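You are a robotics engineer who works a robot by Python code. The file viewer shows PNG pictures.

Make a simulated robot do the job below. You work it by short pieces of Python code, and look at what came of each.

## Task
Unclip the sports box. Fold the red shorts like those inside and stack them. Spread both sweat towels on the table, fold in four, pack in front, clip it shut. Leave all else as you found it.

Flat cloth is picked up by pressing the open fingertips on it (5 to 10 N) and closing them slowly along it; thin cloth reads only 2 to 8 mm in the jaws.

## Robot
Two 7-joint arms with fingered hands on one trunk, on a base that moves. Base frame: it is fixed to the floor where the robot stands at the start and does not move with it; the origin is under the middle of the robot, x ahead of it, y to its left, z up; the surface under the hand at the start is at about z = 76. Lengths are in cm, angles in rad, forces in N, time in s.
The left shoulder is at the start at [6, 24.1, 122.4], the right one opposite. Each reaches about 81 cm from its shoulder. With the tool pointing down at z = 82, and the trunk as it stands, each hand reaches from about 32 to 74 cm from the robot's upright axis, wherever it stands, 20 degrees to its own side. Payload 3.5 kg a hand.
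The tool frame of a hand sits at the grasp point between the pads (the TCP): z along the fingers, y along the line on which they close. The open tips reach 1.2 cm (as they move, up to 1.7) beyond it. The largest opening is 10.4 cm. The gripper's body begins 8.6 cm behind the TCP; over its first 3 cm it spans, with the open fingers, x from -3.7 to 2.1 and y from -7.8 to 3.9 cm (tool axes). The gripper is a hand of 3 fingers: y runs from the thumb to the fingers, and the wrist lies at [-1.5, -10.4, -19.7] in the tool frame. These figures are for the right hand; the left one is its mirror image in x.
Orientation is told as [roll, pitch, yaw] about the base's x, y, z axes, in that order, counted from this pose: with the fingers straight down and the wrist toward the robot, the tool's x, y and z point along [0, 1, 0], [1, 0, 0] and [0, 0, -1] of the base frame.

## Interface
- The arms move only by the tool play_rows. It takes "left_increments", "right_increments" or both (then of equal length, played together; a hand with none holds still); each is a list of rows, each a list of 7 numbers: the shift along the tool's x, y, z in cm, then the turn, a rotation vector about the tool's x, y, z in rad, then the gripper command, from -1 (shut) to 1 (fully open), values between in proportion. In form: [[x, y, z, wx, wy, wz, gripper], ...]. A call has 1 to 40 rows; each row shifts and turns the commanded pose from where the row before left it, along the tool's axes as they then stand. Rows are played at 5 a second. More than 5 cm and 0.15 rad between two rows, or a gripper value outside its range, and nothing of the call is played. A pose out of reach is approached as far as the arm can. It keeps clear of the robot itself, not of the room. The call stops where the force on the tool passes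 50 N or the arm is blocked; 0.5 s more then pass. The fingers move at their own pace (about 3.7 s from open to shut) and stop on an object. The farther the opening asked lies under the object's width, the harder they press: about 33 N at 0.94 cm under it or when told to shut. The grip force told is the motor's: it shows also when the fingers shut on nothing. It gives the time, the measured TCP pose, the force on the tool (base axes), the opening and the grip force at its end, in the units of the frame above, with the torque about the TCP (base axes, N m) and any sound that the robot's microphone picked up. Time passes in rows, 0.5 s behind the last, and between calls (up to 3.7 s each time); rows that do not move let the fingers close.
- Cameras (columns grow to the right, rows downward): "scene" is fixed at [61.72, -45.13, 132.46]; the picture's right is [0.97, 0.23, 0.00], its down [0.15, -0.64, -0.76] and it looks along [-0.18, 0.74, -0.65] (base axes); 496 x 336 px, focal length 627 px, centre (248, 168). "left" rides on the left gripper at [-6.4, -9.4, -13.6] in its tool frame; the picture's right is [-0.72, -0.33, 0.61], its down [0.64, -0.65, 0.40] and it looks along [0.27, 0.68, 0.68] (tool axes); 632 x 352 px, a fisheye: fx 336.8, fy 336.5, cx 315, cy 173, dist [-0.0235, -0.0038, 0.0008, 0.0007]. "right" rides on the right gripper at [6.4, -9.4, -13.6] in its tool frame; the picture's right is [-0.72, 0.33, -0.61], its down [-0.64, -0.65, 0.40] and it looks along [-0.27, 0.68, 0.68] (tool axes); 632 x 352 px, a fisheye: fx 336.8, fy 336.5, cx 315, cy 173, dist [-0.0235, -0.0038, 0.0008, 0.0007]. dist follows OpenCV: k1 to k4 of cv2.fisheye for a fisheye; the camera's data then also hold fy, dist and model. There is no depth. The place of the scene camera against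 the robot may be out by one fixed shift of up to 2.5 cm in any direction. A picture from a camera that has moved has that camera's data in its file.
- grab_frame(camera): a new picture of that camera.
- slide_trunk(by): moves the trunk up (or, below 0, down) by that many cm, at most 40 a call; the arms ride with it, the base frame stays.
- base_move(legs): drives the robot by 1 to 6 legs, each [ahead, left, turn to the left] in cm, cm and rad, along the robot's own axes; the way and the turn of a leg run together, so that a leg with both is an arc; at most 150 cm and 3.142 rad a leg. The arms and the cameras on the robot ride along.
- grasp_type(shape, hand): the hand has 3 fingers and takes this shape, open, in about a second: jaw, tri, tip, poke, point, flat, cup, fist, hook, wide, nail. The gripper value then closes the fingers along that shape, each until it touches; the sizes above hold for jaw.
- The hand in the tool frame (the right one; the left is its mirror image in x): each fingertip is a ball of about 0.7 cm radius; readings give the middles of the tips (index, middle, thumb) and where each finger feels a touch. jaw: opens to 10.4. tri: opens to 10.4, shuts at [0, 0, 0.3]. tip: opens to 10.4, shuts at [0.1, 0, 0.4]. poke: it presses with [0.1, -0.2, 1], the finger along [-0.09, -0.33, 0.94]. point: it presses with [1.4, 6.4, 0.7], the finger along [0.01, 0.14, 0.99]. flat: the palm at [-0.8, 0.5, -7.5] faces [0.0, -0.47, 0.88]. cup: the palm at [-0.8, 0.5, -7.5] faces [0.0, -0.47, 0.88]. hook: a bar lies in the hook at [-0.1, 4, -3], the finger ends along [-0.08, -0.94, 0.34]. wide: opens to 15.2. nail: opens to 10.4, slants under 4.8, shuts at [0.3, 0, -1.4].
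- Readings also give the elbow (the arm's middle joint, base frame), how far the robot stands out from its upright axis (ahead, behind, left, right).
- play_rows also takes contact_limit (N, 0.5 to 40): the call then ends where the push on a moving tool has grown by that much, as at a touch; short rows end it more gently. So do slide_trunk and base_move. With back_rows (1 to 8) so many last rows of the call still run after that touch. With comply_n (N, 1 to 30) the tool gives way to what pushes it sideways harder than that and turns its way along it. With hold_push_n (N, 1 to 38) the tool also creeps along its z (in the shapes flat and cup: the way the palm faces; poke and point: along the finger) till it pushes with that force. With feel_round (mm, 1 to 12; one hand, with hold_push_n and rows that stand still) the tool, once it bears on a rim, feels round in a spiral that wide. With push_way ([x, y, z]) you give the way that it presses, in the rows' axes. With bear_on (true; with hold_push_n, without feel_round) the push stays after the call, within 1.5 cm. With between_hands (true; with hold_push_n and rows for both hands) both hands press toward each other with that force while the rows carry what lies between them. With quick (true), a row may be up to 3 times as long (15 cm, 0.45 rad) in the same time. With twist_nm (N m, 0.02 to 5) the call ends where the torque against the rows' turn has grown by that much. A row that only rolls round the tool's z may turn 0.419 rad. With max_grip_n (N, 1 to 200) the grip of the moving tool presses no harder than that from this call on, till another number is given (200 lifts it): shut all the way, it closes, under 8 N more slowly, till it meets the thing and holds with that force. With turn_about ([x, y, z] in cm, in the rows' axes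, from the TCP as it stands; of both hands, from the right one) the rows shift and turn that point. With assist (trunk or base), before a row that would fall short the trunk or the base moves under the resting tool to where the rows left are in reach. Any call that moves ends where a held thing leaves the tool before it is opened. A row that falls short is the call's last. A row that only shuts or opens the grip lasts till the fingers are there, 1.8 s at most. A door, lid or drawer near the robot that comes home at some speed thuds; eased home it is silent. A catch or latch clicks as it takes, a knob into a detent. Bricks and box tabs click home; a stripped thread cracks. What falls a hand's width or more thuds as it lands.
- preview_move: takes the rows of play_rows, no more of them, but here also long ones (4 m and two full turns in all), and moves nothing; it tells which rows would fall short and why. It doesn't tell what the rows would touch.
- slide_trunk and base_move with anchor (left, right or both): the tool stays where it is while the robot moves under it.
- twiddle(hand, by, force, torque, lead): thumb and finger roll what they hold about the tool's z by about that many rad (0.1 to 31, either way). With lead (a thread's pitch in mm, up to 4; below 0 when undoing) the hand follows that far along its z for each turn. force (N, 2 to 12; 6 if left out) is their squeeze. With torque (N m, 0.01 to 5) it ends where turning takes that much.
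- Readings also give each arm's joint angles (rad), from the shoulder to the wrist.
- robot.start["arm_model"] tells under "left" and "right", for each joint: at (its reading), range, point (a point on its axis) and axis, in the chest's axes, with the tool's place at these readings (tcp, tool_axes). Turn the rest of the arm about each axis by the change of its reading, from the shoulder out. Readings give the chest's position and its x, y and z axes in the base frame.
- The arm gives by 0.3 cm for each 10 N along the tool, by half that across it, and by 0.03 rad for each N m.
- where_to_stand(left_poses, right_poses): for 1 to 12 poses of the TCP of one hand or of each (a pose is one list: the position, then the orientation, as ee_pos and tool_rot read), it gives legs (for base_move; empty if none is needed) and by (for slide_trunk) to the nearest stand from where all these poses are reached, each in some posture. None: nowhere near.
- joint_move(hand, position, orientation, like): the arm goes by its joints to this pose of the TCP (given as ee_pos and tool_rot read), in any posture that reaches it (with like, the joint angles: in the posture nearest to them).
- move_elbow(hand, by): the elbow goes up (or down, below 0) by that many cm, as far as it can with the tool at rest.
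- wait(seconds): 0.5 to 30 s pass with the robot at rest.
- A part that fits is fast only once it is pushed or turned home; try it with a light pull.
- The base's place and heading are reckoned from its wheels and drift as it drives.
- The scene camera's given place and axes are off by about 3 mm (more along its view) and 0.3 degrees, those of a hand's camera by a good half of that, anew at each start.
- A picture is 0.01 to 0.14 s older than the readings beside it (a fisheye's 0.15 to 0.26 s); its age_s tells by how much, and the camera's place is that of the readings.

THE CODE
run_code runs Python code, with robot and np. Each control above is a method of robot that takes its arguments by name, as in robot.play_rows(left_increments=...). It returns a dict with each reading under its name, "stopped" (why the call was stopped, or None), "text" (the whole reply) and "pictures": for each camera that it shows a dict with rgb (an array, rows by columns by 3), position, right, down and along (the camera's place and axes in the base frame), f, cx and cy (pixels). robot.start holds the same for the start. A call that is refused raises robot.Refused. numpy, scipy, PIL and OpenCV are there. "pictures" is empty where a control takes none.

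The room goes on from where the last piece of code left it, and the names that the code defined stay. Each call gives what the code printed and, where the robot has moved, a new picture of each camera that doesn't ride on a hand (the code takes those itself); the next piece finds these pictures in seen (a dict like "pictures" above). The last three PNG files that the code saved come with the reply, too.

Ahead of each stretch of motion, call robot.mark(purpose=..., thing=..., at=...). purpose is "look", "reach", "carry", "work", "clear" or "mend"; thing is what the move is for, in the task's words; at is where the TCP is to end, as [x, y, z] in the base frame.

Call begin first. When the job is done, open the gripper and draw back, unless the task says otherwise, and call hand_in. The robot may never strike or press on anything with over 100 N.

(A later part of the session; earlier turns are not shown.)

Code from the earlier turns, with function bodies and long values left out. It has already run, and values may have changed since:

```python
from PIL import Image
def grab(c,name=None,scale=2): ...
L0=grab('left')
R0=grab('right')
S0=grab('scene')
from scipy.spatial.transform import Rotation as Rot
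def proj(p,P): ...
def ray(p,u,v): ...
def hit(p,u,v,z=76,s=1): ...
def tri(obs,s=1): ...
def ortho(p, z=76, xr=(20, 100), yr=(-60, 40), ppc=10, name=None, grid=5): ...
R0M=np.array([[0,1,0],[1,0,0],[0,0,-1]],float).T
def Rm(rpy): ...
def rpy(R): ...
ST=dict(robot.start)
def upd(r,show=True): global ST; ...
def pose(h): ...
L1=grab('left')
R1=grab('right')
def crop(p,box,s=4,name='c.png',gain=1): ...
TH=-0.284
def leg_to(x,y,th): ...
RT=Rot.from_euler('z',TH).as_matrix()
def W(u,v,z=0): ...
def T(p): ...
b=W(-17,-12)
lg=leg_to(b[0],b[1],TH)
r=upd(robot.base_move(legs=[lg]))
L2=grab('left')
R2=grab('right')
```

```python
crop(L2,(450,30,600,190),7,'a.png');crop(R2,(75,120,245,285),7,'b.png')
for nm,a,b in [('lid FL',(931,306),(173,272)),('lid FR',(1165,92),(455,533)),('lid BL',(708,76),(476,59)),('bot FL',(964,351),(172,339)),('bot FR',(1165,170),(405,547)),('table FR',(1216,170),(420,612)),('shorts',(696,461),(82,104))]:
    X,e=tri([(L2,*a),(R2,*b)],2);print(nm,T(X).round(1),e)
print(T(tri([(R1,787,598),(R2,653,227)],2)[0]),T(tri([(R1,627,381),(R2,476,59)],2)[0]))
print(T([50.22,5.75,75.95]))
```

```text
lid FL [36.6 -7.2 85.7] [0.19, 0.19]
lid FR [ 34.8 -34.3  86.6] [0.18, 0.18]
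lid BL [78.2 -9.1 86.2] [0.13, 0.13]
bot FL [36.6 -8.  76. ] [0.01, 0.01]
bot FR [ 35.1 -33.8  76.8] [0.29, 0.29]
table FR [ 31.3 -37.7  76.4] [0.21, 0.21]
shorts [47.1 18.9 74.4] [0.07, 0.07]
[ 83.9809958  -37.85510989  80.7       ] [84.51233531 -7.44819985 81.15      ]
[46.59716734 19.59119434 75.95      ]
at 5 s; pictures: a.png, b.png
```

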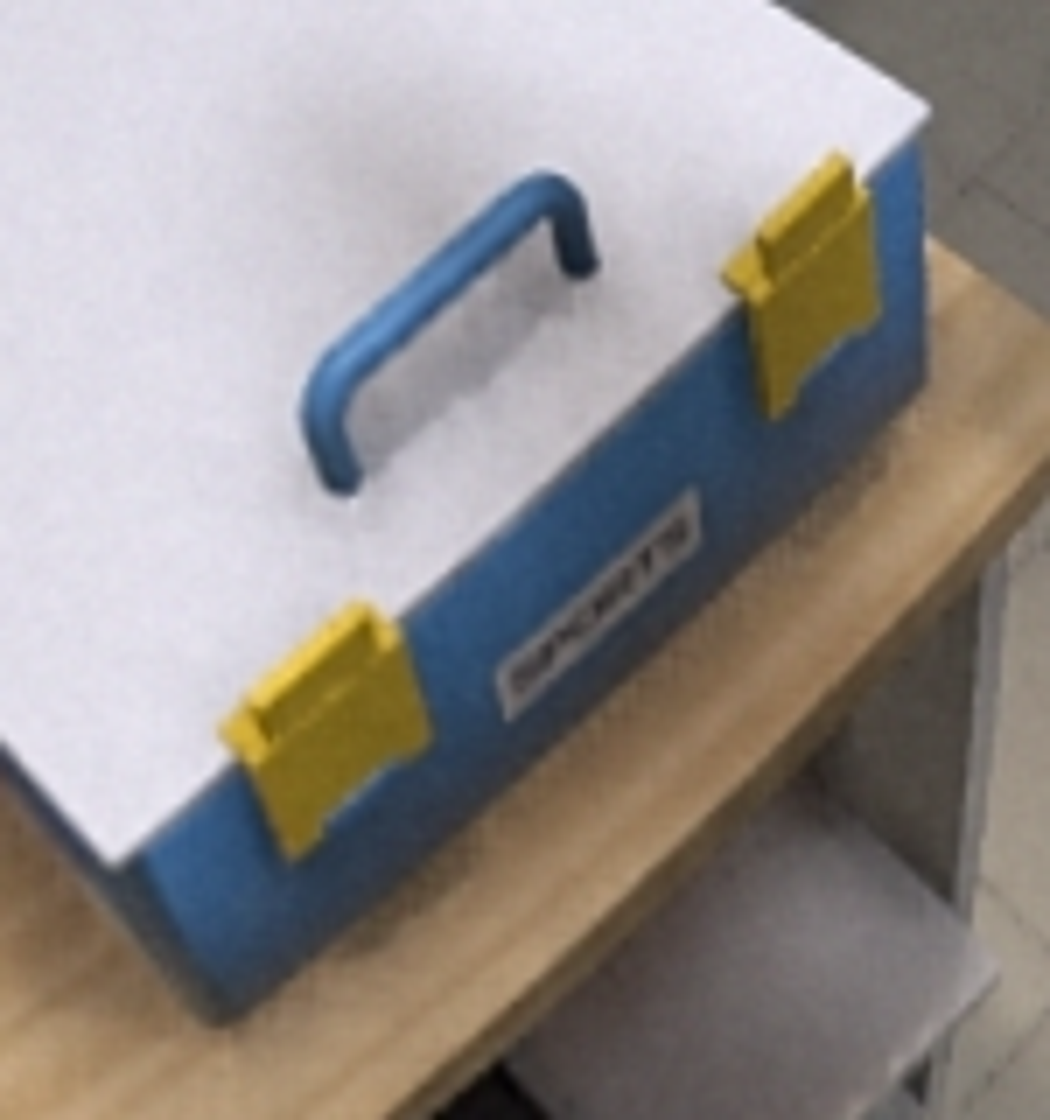

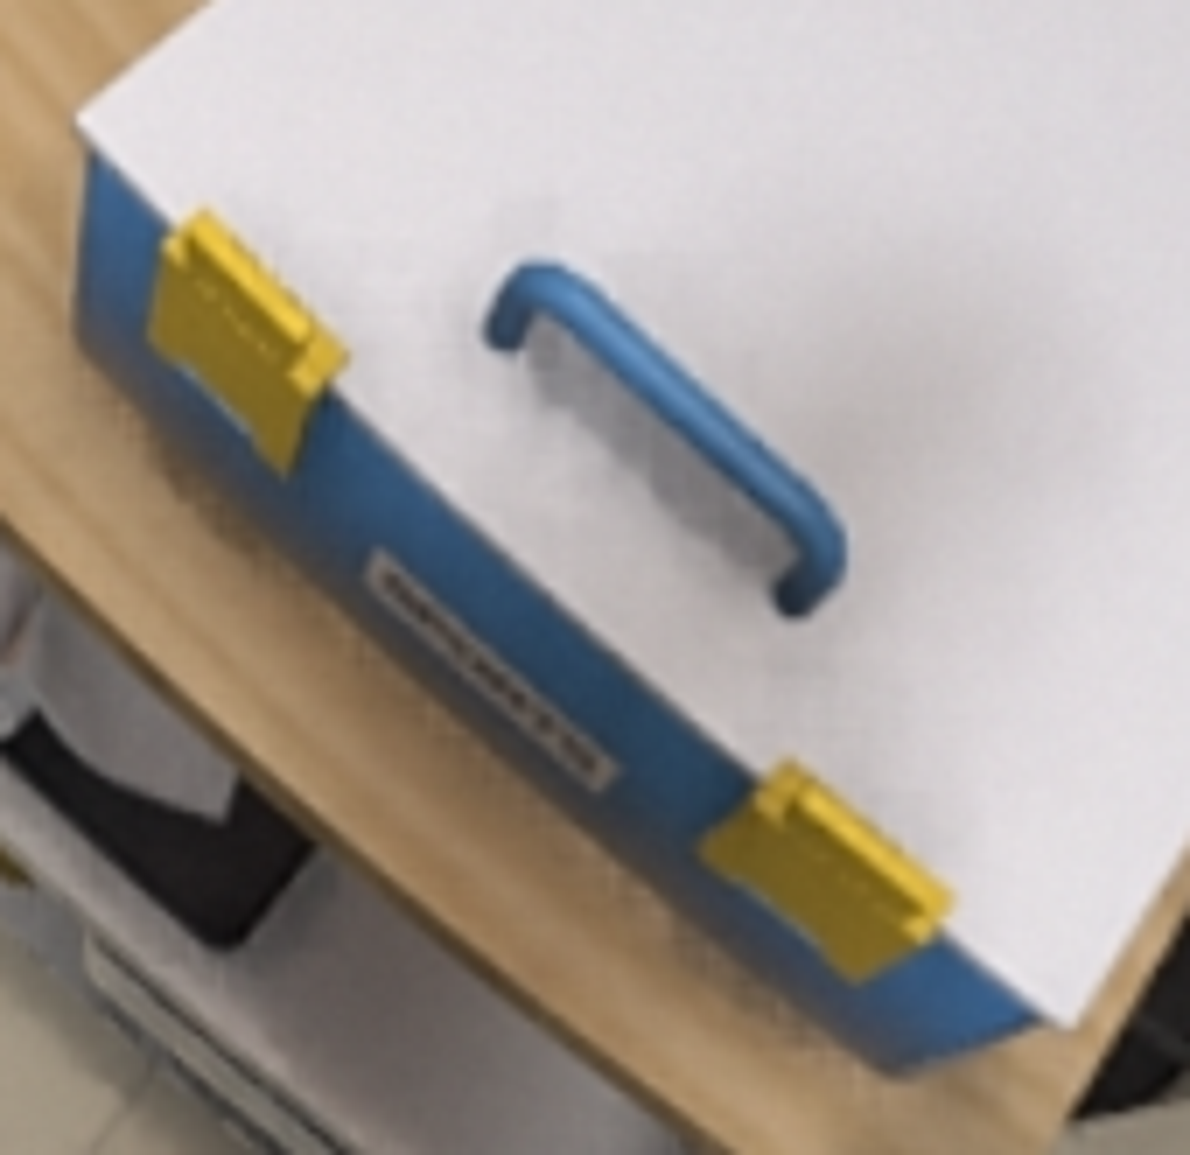

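```python
def orthoT(p,z=76,xr=(20,95),yr=(-50,55),ppc=10,name=None,grid=5,gain=1):
    q=dict(p)
    for k in ('position','right','down','along'): q[k]=RT.T@p[k]
    if gain!=1: q['rgb']=np.clip(p['rgb']*float(gain),0,255).astype(np.uint8)
    return ortho(q,z,xr,yr,ppc,name,grid)
def cp(box,s,u,v): return (box[0]+(u+.5)/s-.5,box[1]+(v+.5)/s-.5)
bl=(450,30);br=(75,120)
for nm,a,b in [('lid FL',(116,868),(75,120)),('lid FR',(932,108),(1073,1030)),
 ('Lclip bot L',(293,860),(148,338)),('Lclip bot R',(431,743),(286,476)),('Lclip tab top L',(252,700),(196,218)),('Lclip tab top R',(368,607),(309,330)),
 ('Rclip bot L',(775,420),(699,850)),('Rclip bot R',(880,315),(857,984)),('Rclip tab top L',(762,236),(804,785)),('Rclip tab top R',(845,157),(943,912)),
 ('Lhook back L',(220,725),(205,208)),('Lhook back R',(355,600),(350,353)),
 ('h foot L',(342,482),(502,335)),('h foot R',(580,265),(794,603)),('h corner L',(325,395),(537,283)),('h corner R',(548,190),(825,540))]:
    X,e=tri([(L2,*cp(bl,7,*a)),(R2,*cp(br,7,*b))]);print(nm,T(X).round(1),e)
a=orthoT(L2,76,name='a.png')
a=orthoT(L2,86.2,xr=(28,85),yr=(-42,0),ppc=14);b=orthoT(R2,86.2,xr=(28,85),yr=(-42,0),ppc=14)
Image.fromarray(np.hstack([a,b])).save('b.png')
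orthoT(R2,76,name='c.png');
```

```text
lid FL [36.4 -7.3 85.7] [0.19, 0.19]
lid FR [ 34.7 -34.4  86.8] [0.18, 0.18]
Lclip bot L [ 35.4 -10.8  82.3] [0.15, 0.15]
Lclip bot R [ 35.3 -15.   82.1] [0.18, 0.18]
Lclip tab top L [ 35.5 -11.4  88.3] [0.16, 0.16]
Lclip tab top R [ 35.4 -14.6  88.2] [0.24, 0.24]
Rclip bot L [ 34.4 -26.6  83. ] [0.23, 0.23]
Rclip bot R [ 34.2 -30.9  82.9] [0.18, 0.18]
Rclip tab top L [ 34.6 -27.1  88.8] [0.22, 0.22]
Rclip tab top R [ 34.6 -30.6  88.2] [0.09, 0.09]
Lhook back L [ 36.6 -10.9  86.7] [0.14, 0.14]
Lhook back R [ 36.6 -15.1  86.5] [0.06, 0.06]
h foot L [ 39.2 -17.1  86.2] [0.1, 0.1]
h foot R [ 38.7 -25.1  86.5] [0.09, 0.09]
h corner L [ 39.  -17.3  89.3] [0.08, 0.08]
h corner R [ 38.8 -24.7  89.3] [0.09, 0.09]
at 5 s; pictures: a.png, b.png, c.png
```

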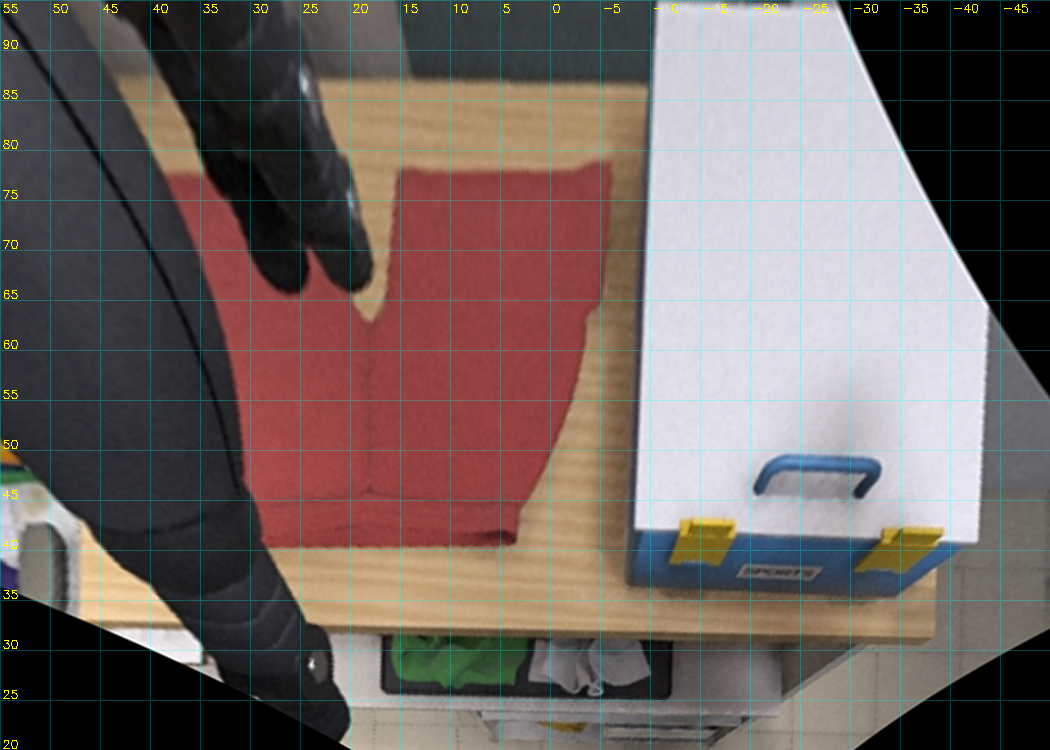

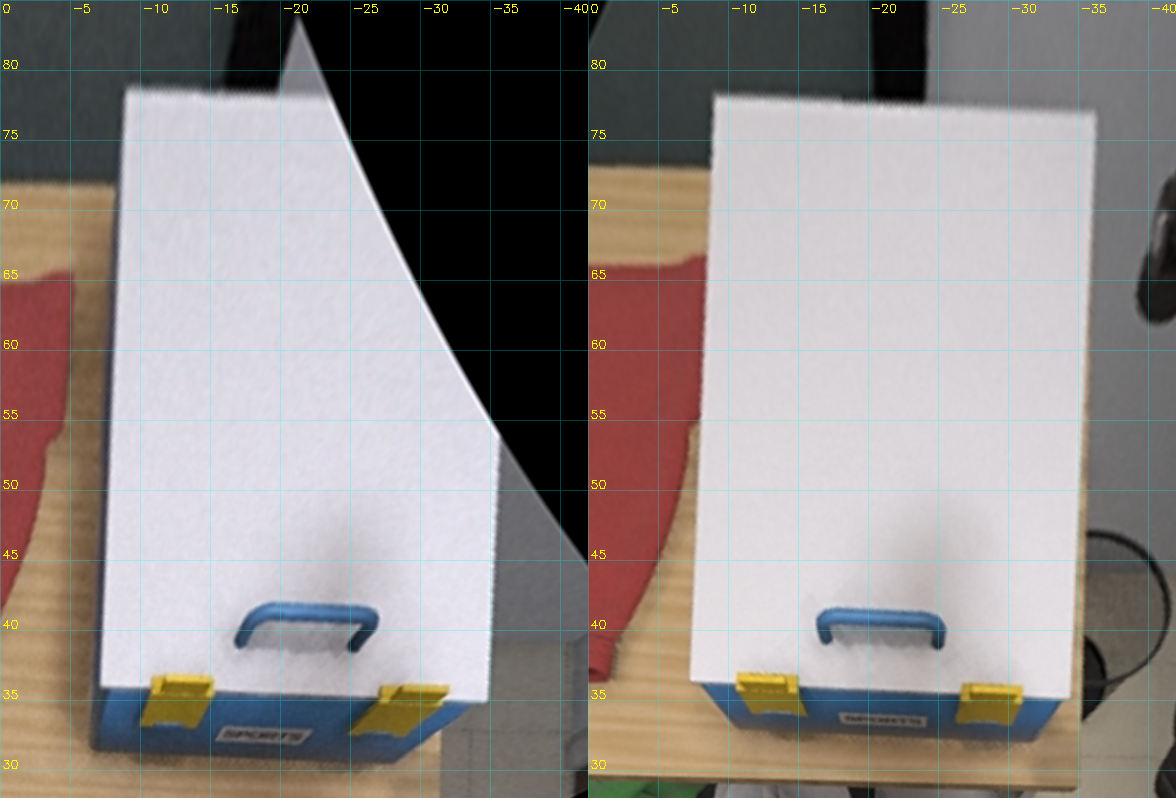

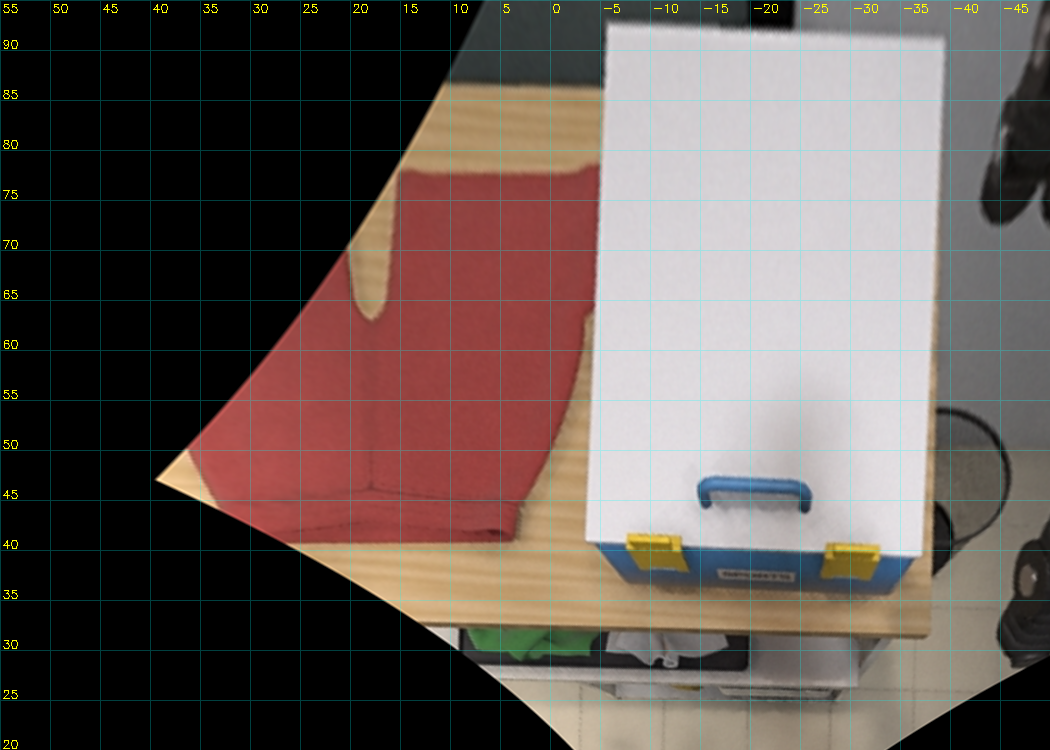

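```python
crop(L2,(350,110,610,340),5,'a.png',gain=1.4);crop(R2,(0,100,240,330),5,'b.png',gain=1.4)
AM=robot.start['arm_model']
def fk(h,q):
    m=AM[h];R=np.eye(3);t=np.zeros(3);pts=[];axs=[]
    for i in range(7):
        a=np.array(m['axis'][i]);a=a/np.linalg.norm(a);p=np.array(m['point'][i])
        pts.append(R@p+t);axs.append(R@a)
        Ri=Rot.from_rotvec(a*(q[i]-m['at'][i])).as_matrix()
        t=R@(p-Ri@p)+t;R=R@Ri
    return R@np.array(m['tcp'])+t,R@np.array(m['tool_axes']).T,np.array(pts),np.array(axs)
Cp=np.array(ST['chest position']);Cr=np.array(ST['chest axes']).T
for h in ('left','right'):
    p,R,pts,_=fk(h,ST[h+'_joint angles']);print(Cr@p+Cp,ST[h+'_ee_pos'],rpy(Cr@R))
```

```text
[ 20.45981349  -1.10776705 115.17266218] [20.46, -1.1, 115.16] [ 0.00311165 -0.00685487 -0.29140788]
[ 17.38360039 -35.73870514 115.32732765] [17.37, -35.69, 115.36] [ 0.00297968 -0.00330047 -0.29179526]
at 5 s; pictures: a.png, b.png
```

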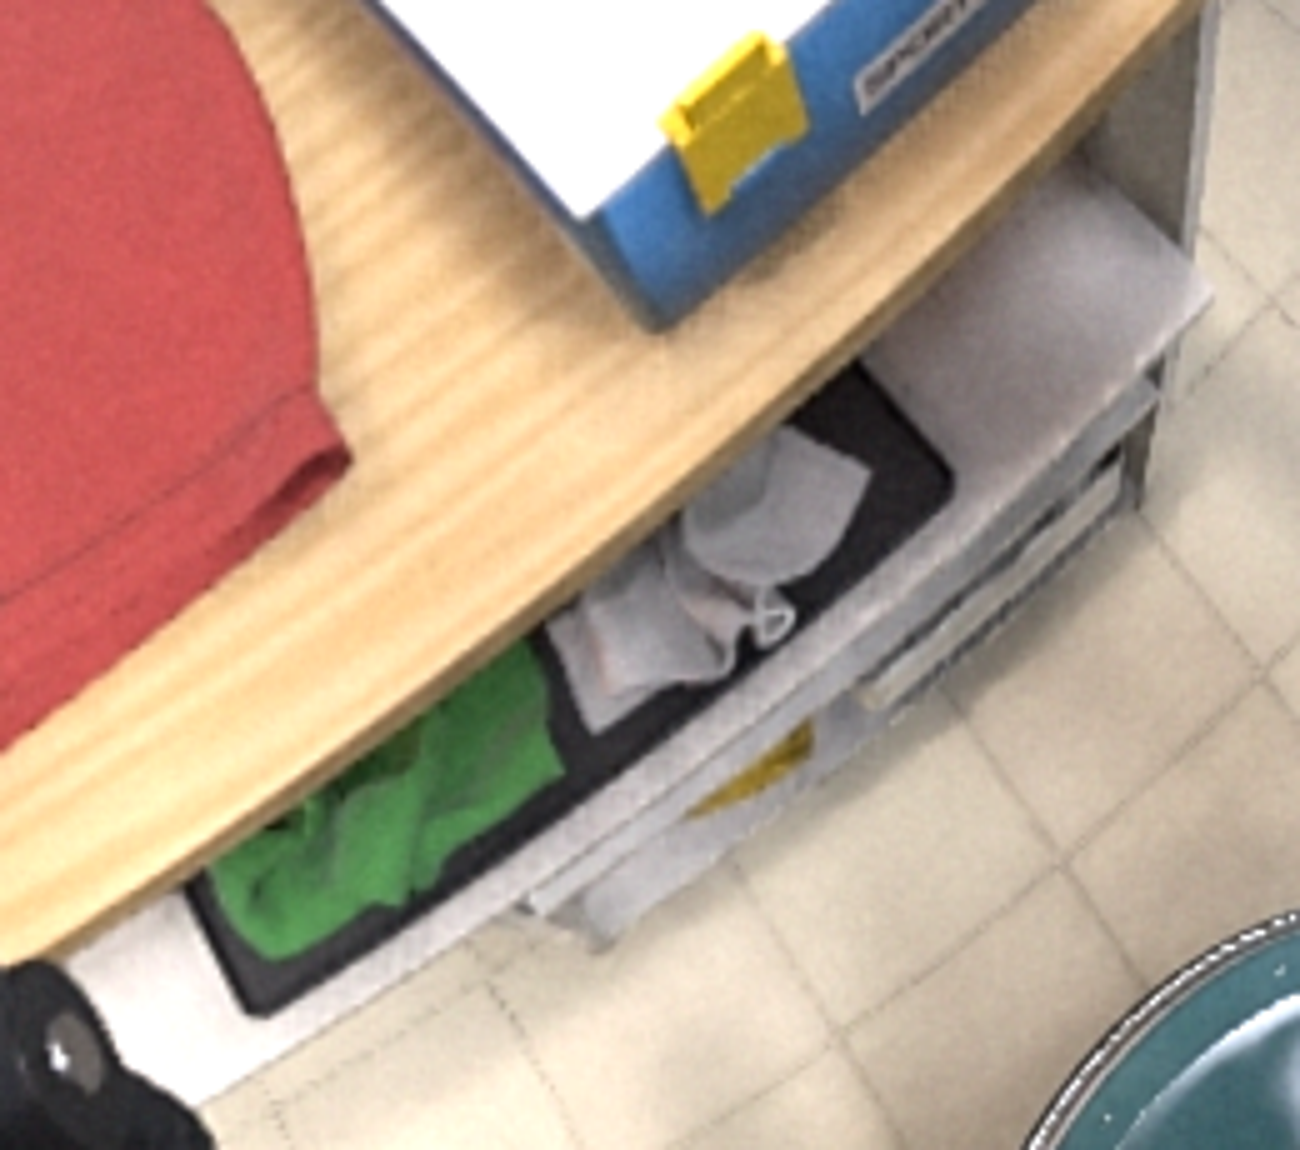

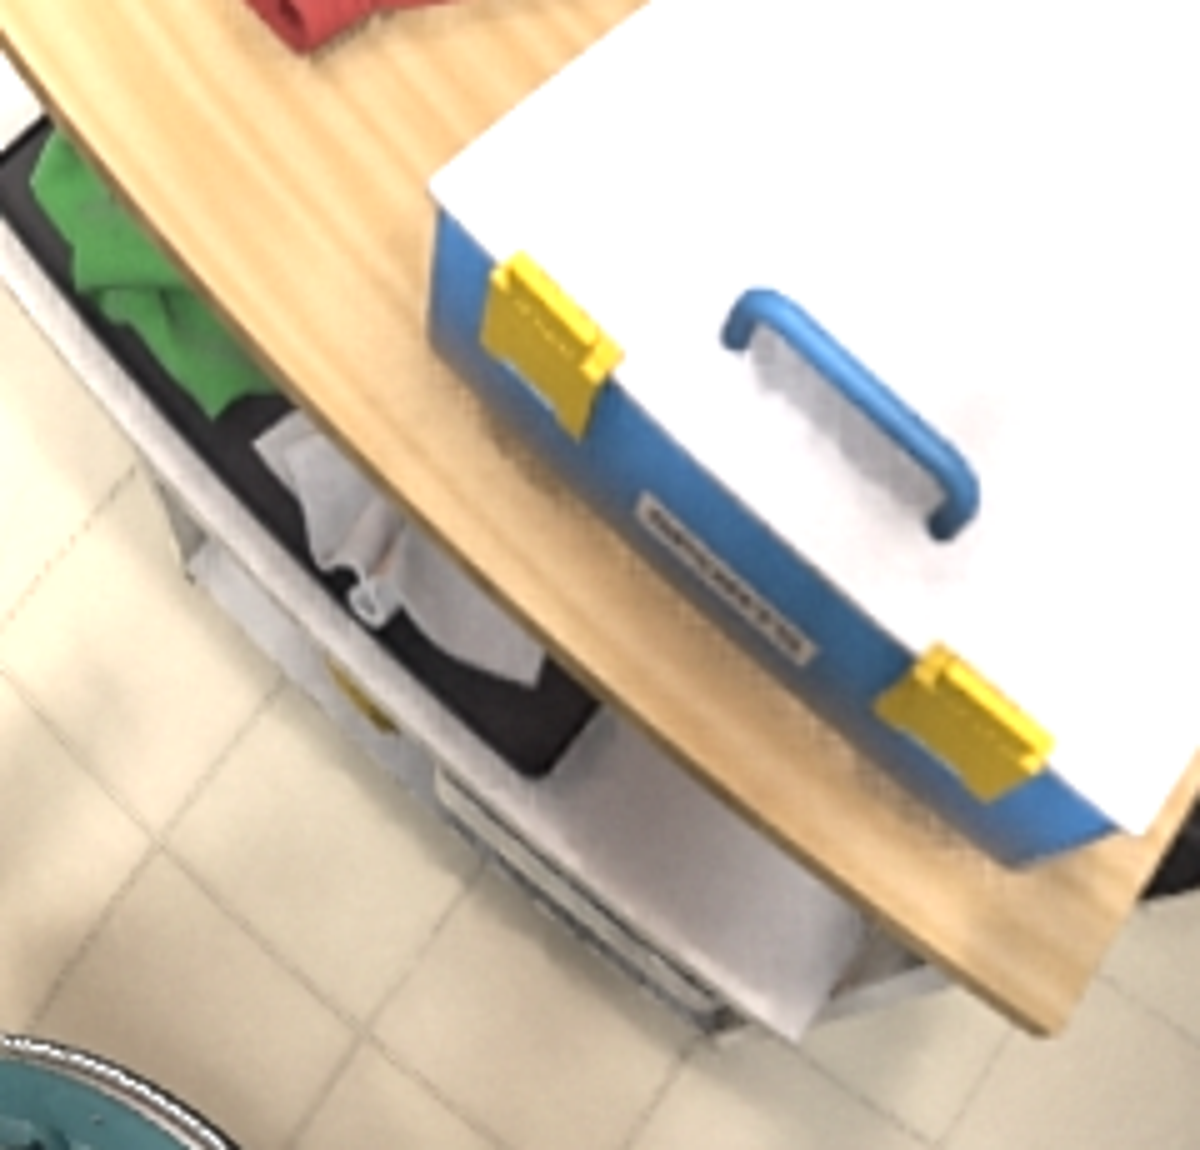

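```python
bl=(350,110);br=(0,100)
for nm,a,b in [('shelf FR',(1214,295),(800,1040)),('tray FR',(955,490),(540,778)),('white corner R',(870,468),(535,686)),('white corner L',(595,735),(254,443)),('green corner R',(565,773),(213,420)),('loop',(770,620),(370,605)),
  ('leg foot L',(600,955),(192,582)),('leg foot R',(1140,510),(715,1040)),('yellow',(815,755),(385,733)),('tile',(832,1035),(160,845)),('tile2',(1060,870),(358,1037))]:
    X,e=tri([(L2,*cp(bl,5,*a)),(R2,*cp(br,5,*b))]);print(nm,T(X).round(1),e)
for z in (40,45,50): print(z,T(hit(L0,400+105/5,140+868/5,z)).round(1),T(hit(L1,908,633,z,2)).round(1),T(hit(L2,*cp(bl,5,255,1018),z)).round(1))
print('wall',T(hit(L2,1165,35,0,2)).round(1),T(hit(R2,630,535,0,2)).round(1),T(hit(L2,1263,85,0,2)).round(1))
print('base',[T(hit(L2,u,v,z,2)).round(1) for z in (20,30) for u,v in [(1240,578),(1160,612),(1100,700)]])
print(T([*ST['robot x, y, heading'][:2],0]))
```

```text
shelf FR [ 31.8 -35.8  43.5] [0.38, 0.38]
tray FR [ 34.4 -17.8  43.9] [0.34, 0.34]
white corner R [ 37.8 -15.   45.4] [0.14, 0.14]
white corner L [37.1  4.5 44.5] [0.33, 0.33]
green corner R [36.2  6.8 45.3] [0.3, 0.3]
loop [35.  -6.1 46.3] [0.11, 0.11]
leg foot L [37.3 17.8 -7.4] [0.07, 0.07]
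leg foot R [ 35.6 -37.2  -3.3] [0.56, 0.56]
yellow [36.7 -4.8  7.3] [0.44, 0.44]
tile [19.6  5.5 -1.1] [0.03, 0.03]
tile2 [ 18.4 -14.8   0.3] [0.28, 0.28]
40 [33.6 40.7 40. ] [33.7 40.3 40. ] [36.3 29.2 40. ]
45 [32.8 39.  45. ] [33.2 39.1 45. ] [34.9 27.5 45. ]
50 [32.1 37.3 50. ] [32.6 37.8 50. ] [33.4 25.7 50. ]
wall [  95.6 -119.3    0. ] [ 97.2 -96.5   0. ] [  65.  -122.3    0. ]
base [array([  2.1, -26.7,  20. ]), array([  7.4, -13.6,  20. ]), array([ 2.3,  0.9, 20. ]), array([  2.9, -24.4,  30. ]), array([  7.6, -12.5,  30. ]), array([ 3.1,  0.7, 30. ])]
[-17.27067179 -12.28115613   0.        ]
at 5 s; pictures: none, as the robot has not moved
```

```python
from scipy.optimize import least_squares
def chest(bu,bv,hd,cz):
    # chest pose in table frame, rough
    cx=np.interp(cz,[90,122.6,146.6,170],[12,4.02,0.39,0]);pt=np.interp(cz,[90,122.6,146.6,170],[0.35,0.112,0.0105,0])
    Rz=Rot.from_euler('z',hd).as_matrix()
    return np.array([bu,bv,0])+Rz@np.array([cx,0,cz]),Rz@Rot.from_euler('y',pt).as_matrix()
def ik(h,p,R,ch,q0=None):
    Cp,Cr=ch;pl=Cr.T@(np.array(p,float)-Cp);Rl=Cr.T@R
    rg=np.array(AM[h]['range']);q0=np.array(q0 if q0 is not None else ST[h+'_joint angles'],float);q0=np.clip(q0,rg[:,0]+.03,rg[:,1]-.03)
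    def f(q):
        a,B,_,_=fk(h,q);return np.r_[a-pl,30*Rot.from_matrix(B@Rl.T).as_rotvec(),0.15*(q-q0)]
    s=least_squares(f,q0,bounds=(rg[:,0]+.02,rg[:,1]-.02),max_nfev=40)
    e=np.linalg.norm(s.fun[:6]);pts=fk(h,s.x)[2]@Cr.T+Cp
    return s.x,e,pts
def rep(h,lst,ch):
    q=None
    for nm,p,R in lst:
        q,e,pts=ik(h,p,R,ch,q);print(' ',h,nm,'err %.1f'%e,'q',q.round(2),'el',pts[3].round(0),'wr',pts[5].round(0),'d %.0f'%np.linalg.norm(pts[5]-pts[1]))
def lidpt(phi,r,n=0,v=-9,H=(77.5,86.0)):
    return np.array([H[0]-r*np.cos(phi)+n*np.sin(phi),v,H[1]+r*np.sin(phi)+n*np.cos(phi)])
def forkR(phi,fw=0.4):
    n=np.array([np.sin(phi),0,np.cos(phi)]);z=np.array([0,-1.,0]);R=np.stack([np.cross(n,z),n,z],1)
    return Rot.from_euler('z',fw).as_matrix()@R
for b in [(1,0,-0.5,132),(1,-5,-0.6,132)]:
    ch=chest(*b);print(b)
    rep('right',[('rclip',[34.6,-29,88],Rm([0,0,0])),('rclip2',[30.5,-29,86.5],Rm([0,-.4,0])),('lclip',[35.5,-13,88],Rm([0,0,0])),('lclip2',[31.5,-13,86.5],Rm([0,-.4,0])),('h',[39,-21,89],Rm([0,-.3,0])),('h40',lidpt(.7,39,3.2,-21),Rm([0,0,0]))],ch)
    rep('left',[('press',[52,-14,87],Rm([0,0,-1.0]))]+[('f%.1f'%a,lidpt(a,27,0,-11),forkR(a)) for a in (.7,1.0,1.3,1.6,1.85)],ch)
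```

```text
(1, 0, -0.5, 132)
  right rclip err 0.0 q [ 0.23  0.26 -0.53  1.84  0.25 -1.19  0.1 ] el [ -3. -32. 103.] wr [ 24. -31. 108.] d 40
  right rclip2 err 0.0 q [-0.15  0.39 -0.44  1.94  0.19 -0.52  0.07] el [-15. -31. 104.] wr [ 13. -31. 101.] d 38
  right lclip err 0.0 q [ 0.06 -0.14 -0.68  1.8  -0.22 -1.23  0.15] el [ -2. -19. 102.] wr [ 25. -15. 108.] d 41
  right lclip2 err 0.0 q [-0.27  0.04 -0.67  1.9  -0.41 -0.57  0.26] el [-13. -19. 103.] wr [ 14. -15. 101.] d 38
  right h err 0.0 q [ 0.09  0.09 -0.61  1.82 -0.05 -0.84  0.16] el [ -4. -26. 102.] wr [ 23. -23. 105.] d 40
  right h40 err 0.0 q [ 0.92 -0.28 -0.47  1.53  0.14 -1.75  0.14] el [ 18. -26. 115.] wr [ 39. -23. 133.] d 46
  left press err 0.0 q [ 0.37  0.08 -0.28  1.51  0.3  -1.14 -0.24] el [ 27.  15. 104.] wr [ 48.  -4. 107.] d 46
  left f0.7 err 0.0 q [ 0.16  0.3  -0.38  1.38  0.43  0.7   0.69] el [ 25.  23. 103.] wr [44.  5. 94.] d 48
  left f1.0 err 0.0 q [ 0.22  0.25 -0.22  1.53  0.6   0.3   0.75] el [ 26.  22. 103.] wr [ 48.   4. 102.] d 46
  left f1.3 err 0.0 q [ 0.4   0.14 -0.02  1.47  0.65 -0.07  0.85] el [ 29.  17. 104.] wr [ 54.   3. 108.] d 47
  left f1.6 err 0.0 q [ 0.66  0.1   0.11  1.19  0.65 -0.29  0.98] el [ 35.  13. 109.] wr [ 61.   3. 112.] d 51
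  left f1.9 err 0.0 q [ 0.97  0.16  0.11  0.69  0.9  -0.31  0.89] el [ 41.  11. 116.] wr [ 68.   3. 113.] d 57
(1, -5, -0.6, 132)
  right rclip err 0.0 q [ 0.27  0.12 -0.69  1.78  0.14 -1.21  0.14] el [ -3. -34. 103.] wr [ 24. -31. 108.] d 41
  right rclip2 err 0.0 q [-0.08  0.3  -0.62  1.91  0.03 -0.56  0.14] el [-15. -32. 103.] wr [ 13. -31. 101.] d 38
  right lclip err 0.0 q [ 0.07 -0.25 -0.83  1.65 -0.31 -1.2   0.21] el [ -2. -20. 103.] wr [ 25. -15. 108.] d 44
  right lclip2 err 0.0 q [-0.23 -0.03 -0.84  1.79 -0.57 -0.59  0.37] el [-13. -21. 103.] wr [ 14. -15. 101.] d 41
  right h err 0.0 q [ 0.13 -0.02 -0.77  1.72 -0.17 -0.85  0.23] el [ -4. -27. 102.] wr [ 23. -23. 105.] d 42
  right h40 err 0.0 q [ 1.   -0.38 -0.67  1.38  0.2  -1.66  0.29] el [ 18. -30. 117.] wr [ 39. -23. 133.] d 48
  left press err 0.0 q [ 0.18  0.24 -0.13  1.73  0.41 -1.18 -0.24] el [ 27.  14. 103.] wr [ 48.  -4. 107.] d 42
  left f0.7 err 0.0 q [-0.06  0.43 -0.22  1.52  0.49  0.74  0.72] el [ 25.  23. 104.] wr [44.  5. 94.] d 46
  left f1.0 err 0.0 q [ 0.01  0.4  -0.06  1.69  0.68  0.32  0.8 ] el [ 26.  21. 104.] wr [ 48.   4. 102.] d 43
  left f1.3 err 0.0 q [ 0.21  0.3   0.12  1.65  0.73 -0.09  0.91] el [ 29.  16. 104.] wr [ 54.   3. 108.] d 44
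  left f1.6 err 0.0 q [ 0.48  0.28  0.21  1.41  0.72 -0.36  1.07] el [ 35.  12. 106.] wr [ 61.   3. 112.] d 48
  left f1.9 err 0.0 q [ 0.74  0.33  0.21  1.02  0.84 -0.45  1.09] el [ 41.  10. 111.] wr [ 68.   3. 113.] d 53
at 5 s; pictures: none, as the robot has not moved
```

```python
def PB(p,R): return [*map(float,RT@np.array(p,float)),*map(float,rpy(RT@R))]
RP=[('rclip',[34.6,-29,88],Rm([0,0,0])),('rclip2',[30.5,-29,86.5],Rm([0,-.1,0])),('lclip',[35.5,-13,88],Rm([0,0,0])),('lclip2',[31.5,-13,86.5],Rm([0,-.1,0])),('h',[39,-21,89],Rm([0,-.3,0])),('h40',lidpt(.65,39,3.2,-21),Rm([0,-0.1,0]))]
LP=[('press',[50,-13,87],Rm([0,0,-1.0]))]+[('f%.1f'%a,lidpt(a,25,0,-11),forkR(a,.55)) for a in (.65,1.3,1.85)]
r=robot.where_to_stand(left_poses=[PB(p,R) for n,p,R in LP],right_poses=[PB(p,R) for n,p,R in RP]);print(r['text'])
r=robot.where_to_stand(right_poses=[PB(p,R) for n,p,R in RP]);print(r['text'])
for b in [(0,-5,-0.35,126),(1,-8,-0.3,124)]:
    ch=chest(*b);print(b);rep('right',RP,ch);rep('left',LP,ch)
```

```text
legs: [[22.5, 15.0, 0.0], [0.0, 0.0, -0.524]]
by: -20.0
legs: [[7.5, 7.5, 0.0]]
by: -10.0
(0, -5, -0.35, 126)
  right rclip err 0.0 q [ 0.19  0.27 -0.51  2.15  0.13 -1.45  0.28] el [ -1. -38.  97.] wr [ 24. -31. 108.] d 33
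  right rclip2 err 0.0 q [-0.04  0.37 -0.49  2.27  0.05 -1.25  0.3 ] el [ -8. -38.  97.] wr [ 18. -31. 105.] d 30
  right lclip err 0.0 q [ 0.18 -0.08 -0.84  1.98 -0.28 -1.52  0.43] el [  3. -27.  96.] wr [ 25. -15. 108.] d 37
  right lclip2 err 0.0 q [ 0.03  0.05 -0.92  2.1  -0.4  -1.37  0.51] el [ -3. -29.  96.] wr [ 19. -15. 105.] d 34
  right h err 0.0 q [ 0.17  0.19 -0.76  2.08 -0.23 -1.14  0.49] el [ -1. -35.  96.] wr [ 23. -23. 105.] d 34
  right h40 err 0.0 q [ 0.95 -0.19 -0.53  1.83  0.11 -1.91  0.33] el [ 22. -31. 108.] wr [ 36. -23. 131.] d 40
  left press err 0.0 q [ 0.4   0.07 -0.29  1.73  0.36 -1.38 -0.3 ] el [25. 13. 98.] wr [ 46.  -3. 107.] d 42
  left f0.7 err 0.0 q [ 0.21  0.27 -0.39  1.48  0.47  0.59  0.56] el [21. 20. 97.] wr [43.  3. 92.] d 47
  left f1.3 err 0.0 q [ 0.5  -0.08  0.07  1.51  0.45 -0.21  0.82] el [26.  9. 99.] wr [ 52.   1. 106.] d 46
  left f1.9 err 0.0 q [ 1.06 -0.06  0.33  0.78  0.36 -0.37  1.13] el [ 38.   6. 111.] wr [ 65.   0. 111.] d 56
(1, -8, -0.3, 124)
  right rclip err 0.0 q [ 0.16  0.26 -0.55  2.28  0.05 -1.56  0.35] el [  1. -40.  94.] wr [ 24. -31. 108.] d 30
  right rclip2 err 0.0 q [-0.07  0.37 -0.56  2.4  -0.06 -1.35  0.39] el [ -6. -41.  95.] wr [ 18. -31. 105.] d 27
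  right lclip err 0.0 q [ 0.2  -0.1  -0.92  2.04 -0.35 -1.63  0.51] el [  5. -29.  94.] wr [ 25. -15. 108.] d 35
  right lclip2 err 0.0 q [ 0.07  0.04 -1.03  2.15 -0.49 -1.5   0.61] el [  0. -31.  94.] wr [ 19. -15. 105.] d 33
  right h err 0.0 q [ 0.19  0.21 -0.85  2.18 -0.32 -1.28  0.6 ] el [  2. -38.  94.] wr [ 23. -23. 105.] d 32
  right h40 err 0.0 q [ 1.1  -0.06 -0.69  1.89  0.31 -1.99  0.61] el [ 26. -37. 109.] wr [ 36. -23. 131.] d 39
  left press err 0.0 q [ 0.39  0.08 -0.29  1.83  0.39 -1.47 -0.31] el [25. 12. 96.] wr [ 46.  -3. 107.] d 40
  left f0.7 err 0.0 q [ 0.18 -0.38  0.39  1.61  1.94 -0.84 -1.39] el [15.  2. 96.] wr [43.  3. 92.] d 44
  left f1.3 err 0.0 q [ 0.57 -0.38  0.41  1.61  0.8  -0.52  0.14] el [ 25.  -1. 100.] wr [ 52.   1. 106.] d 44
  left f1.9 err 0.0 q [ 1.12 -0.25  0.73  0.92  0.28 -0.55  0.77] el [ 37.   0. 110.] wr [ 65.   0. 111.] d 55
at 5 s; pictures: scene
```

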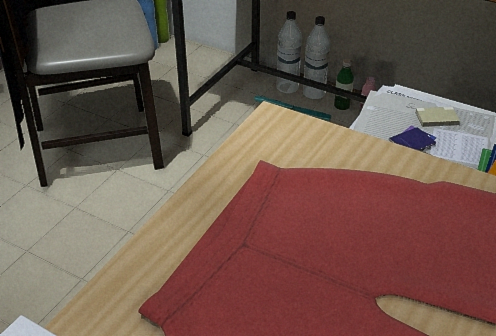

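```python
b=W(1.5,-3)
lg=leg_to(b[0],b[1],TH-0.42);print(lg)
robot.mark(purpose='reach',thing='sports box clips',at=W(35,-36,97).tolist())
r=upd(robot.base_move(legs=[lg]));print(ST['robot x, y, heading'])
L3=robot.grab_frame(camera='left')['pictures']['left'];R3=robot.grab_frame(camera='right')['pictures']['right']
r=upd(robot.slide_trunk(by=-18));print(ST['chest position'],ST['stands out'])
L4=grab('left');R4=grab('right')
ims=[orthoT(p,86.2,xr=(28,85),yr=(-42,0),ppc=10) for p in (L3,R3,L4,R4)]
Image.fromarray(np.hstack(ims)).save('a.png')
```

```text
[16.516371905634678, 13.117391821837598, -0.416]
t 7.2 stopped: None
  left [40.35, -14.52, 115.06] [0.0, -0.002, -0.709] F [0.2, 0.5, 0.3] w 10.36 gf 0.1
  right [23.51, -44.88, 115.29] [0.002, 0.0, -0.71] F [0.1, 0.5, 0.3] w 10.36 gf 0.0
[0.82, -3.43, -0.715]
t 10.0 stopped: None
  left [40.44, -14.53, 97.16] [0.0, -0.003, -0.709] F [0.0, 0.7, 0.1] w 10.36 gf 0.0
  right [23.59, -44.9, 97.35] [0.002, 0.0, -0.71] F [0.4, 0.2, 0.0] w 10.36 gf 0.1
[2.83, -5.14, 128.62] [52.0, 24.0, 30.0, 34.0]
at 10 s; pictures: scene, left.png, right.png, a.png
```

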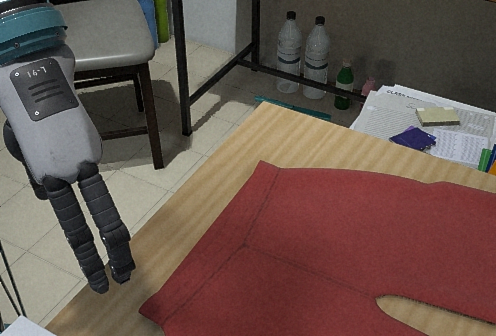

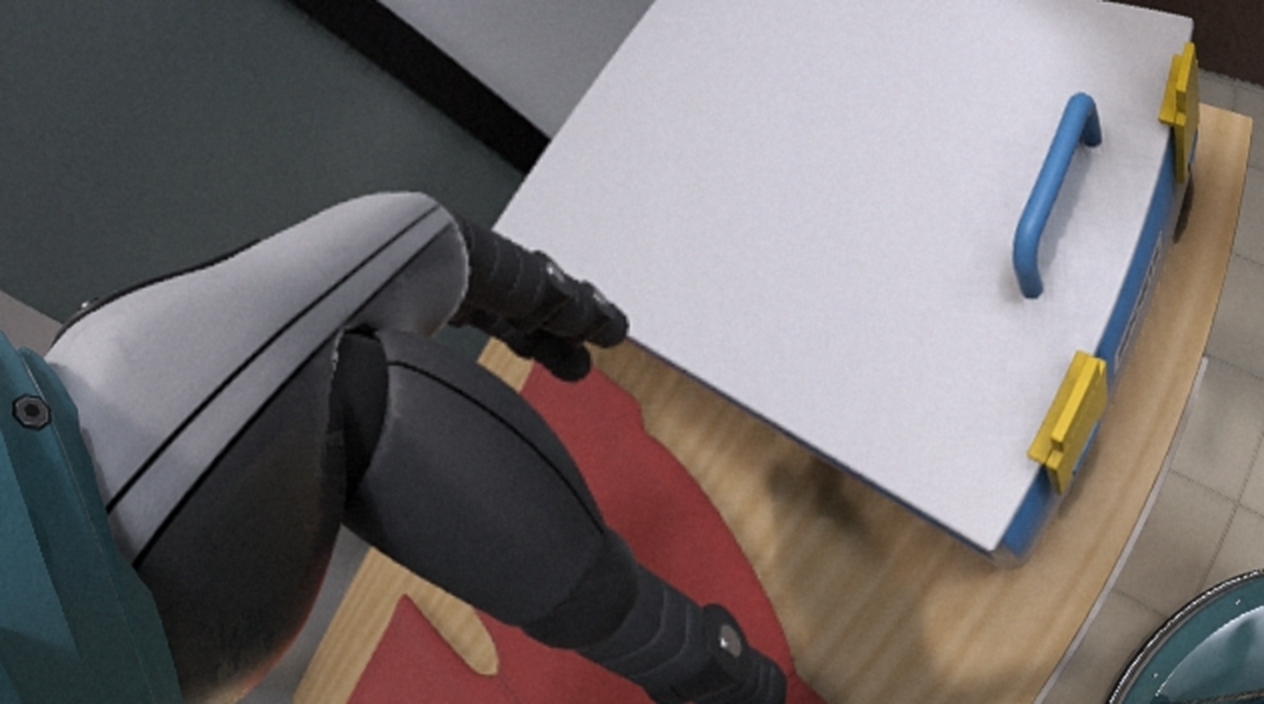

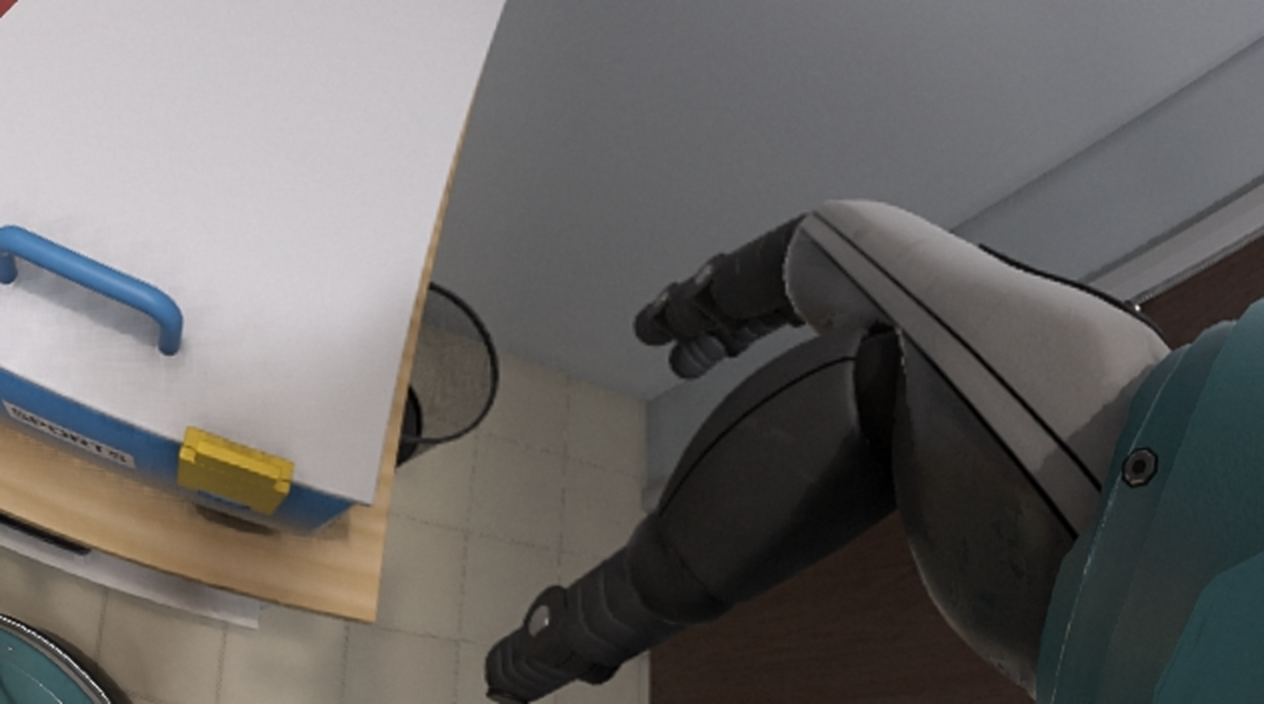

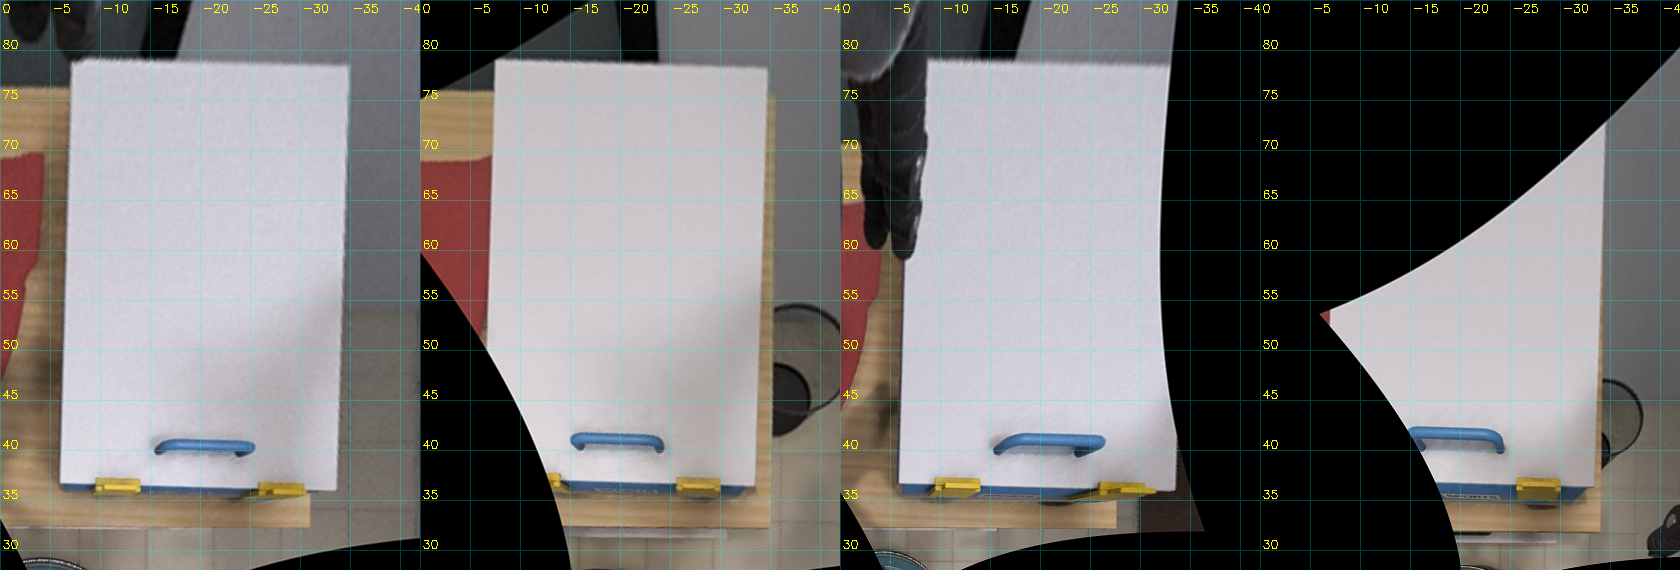

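```python
crop(L4,(495,0,615,130),8,'a.png');crop(L4,(480,160,580,290),8,'b.png');crop(R4,(65,160,200,280),8,'c.png')
```

```text
at 10 s; pictures: a.png, b.png, c.png
```

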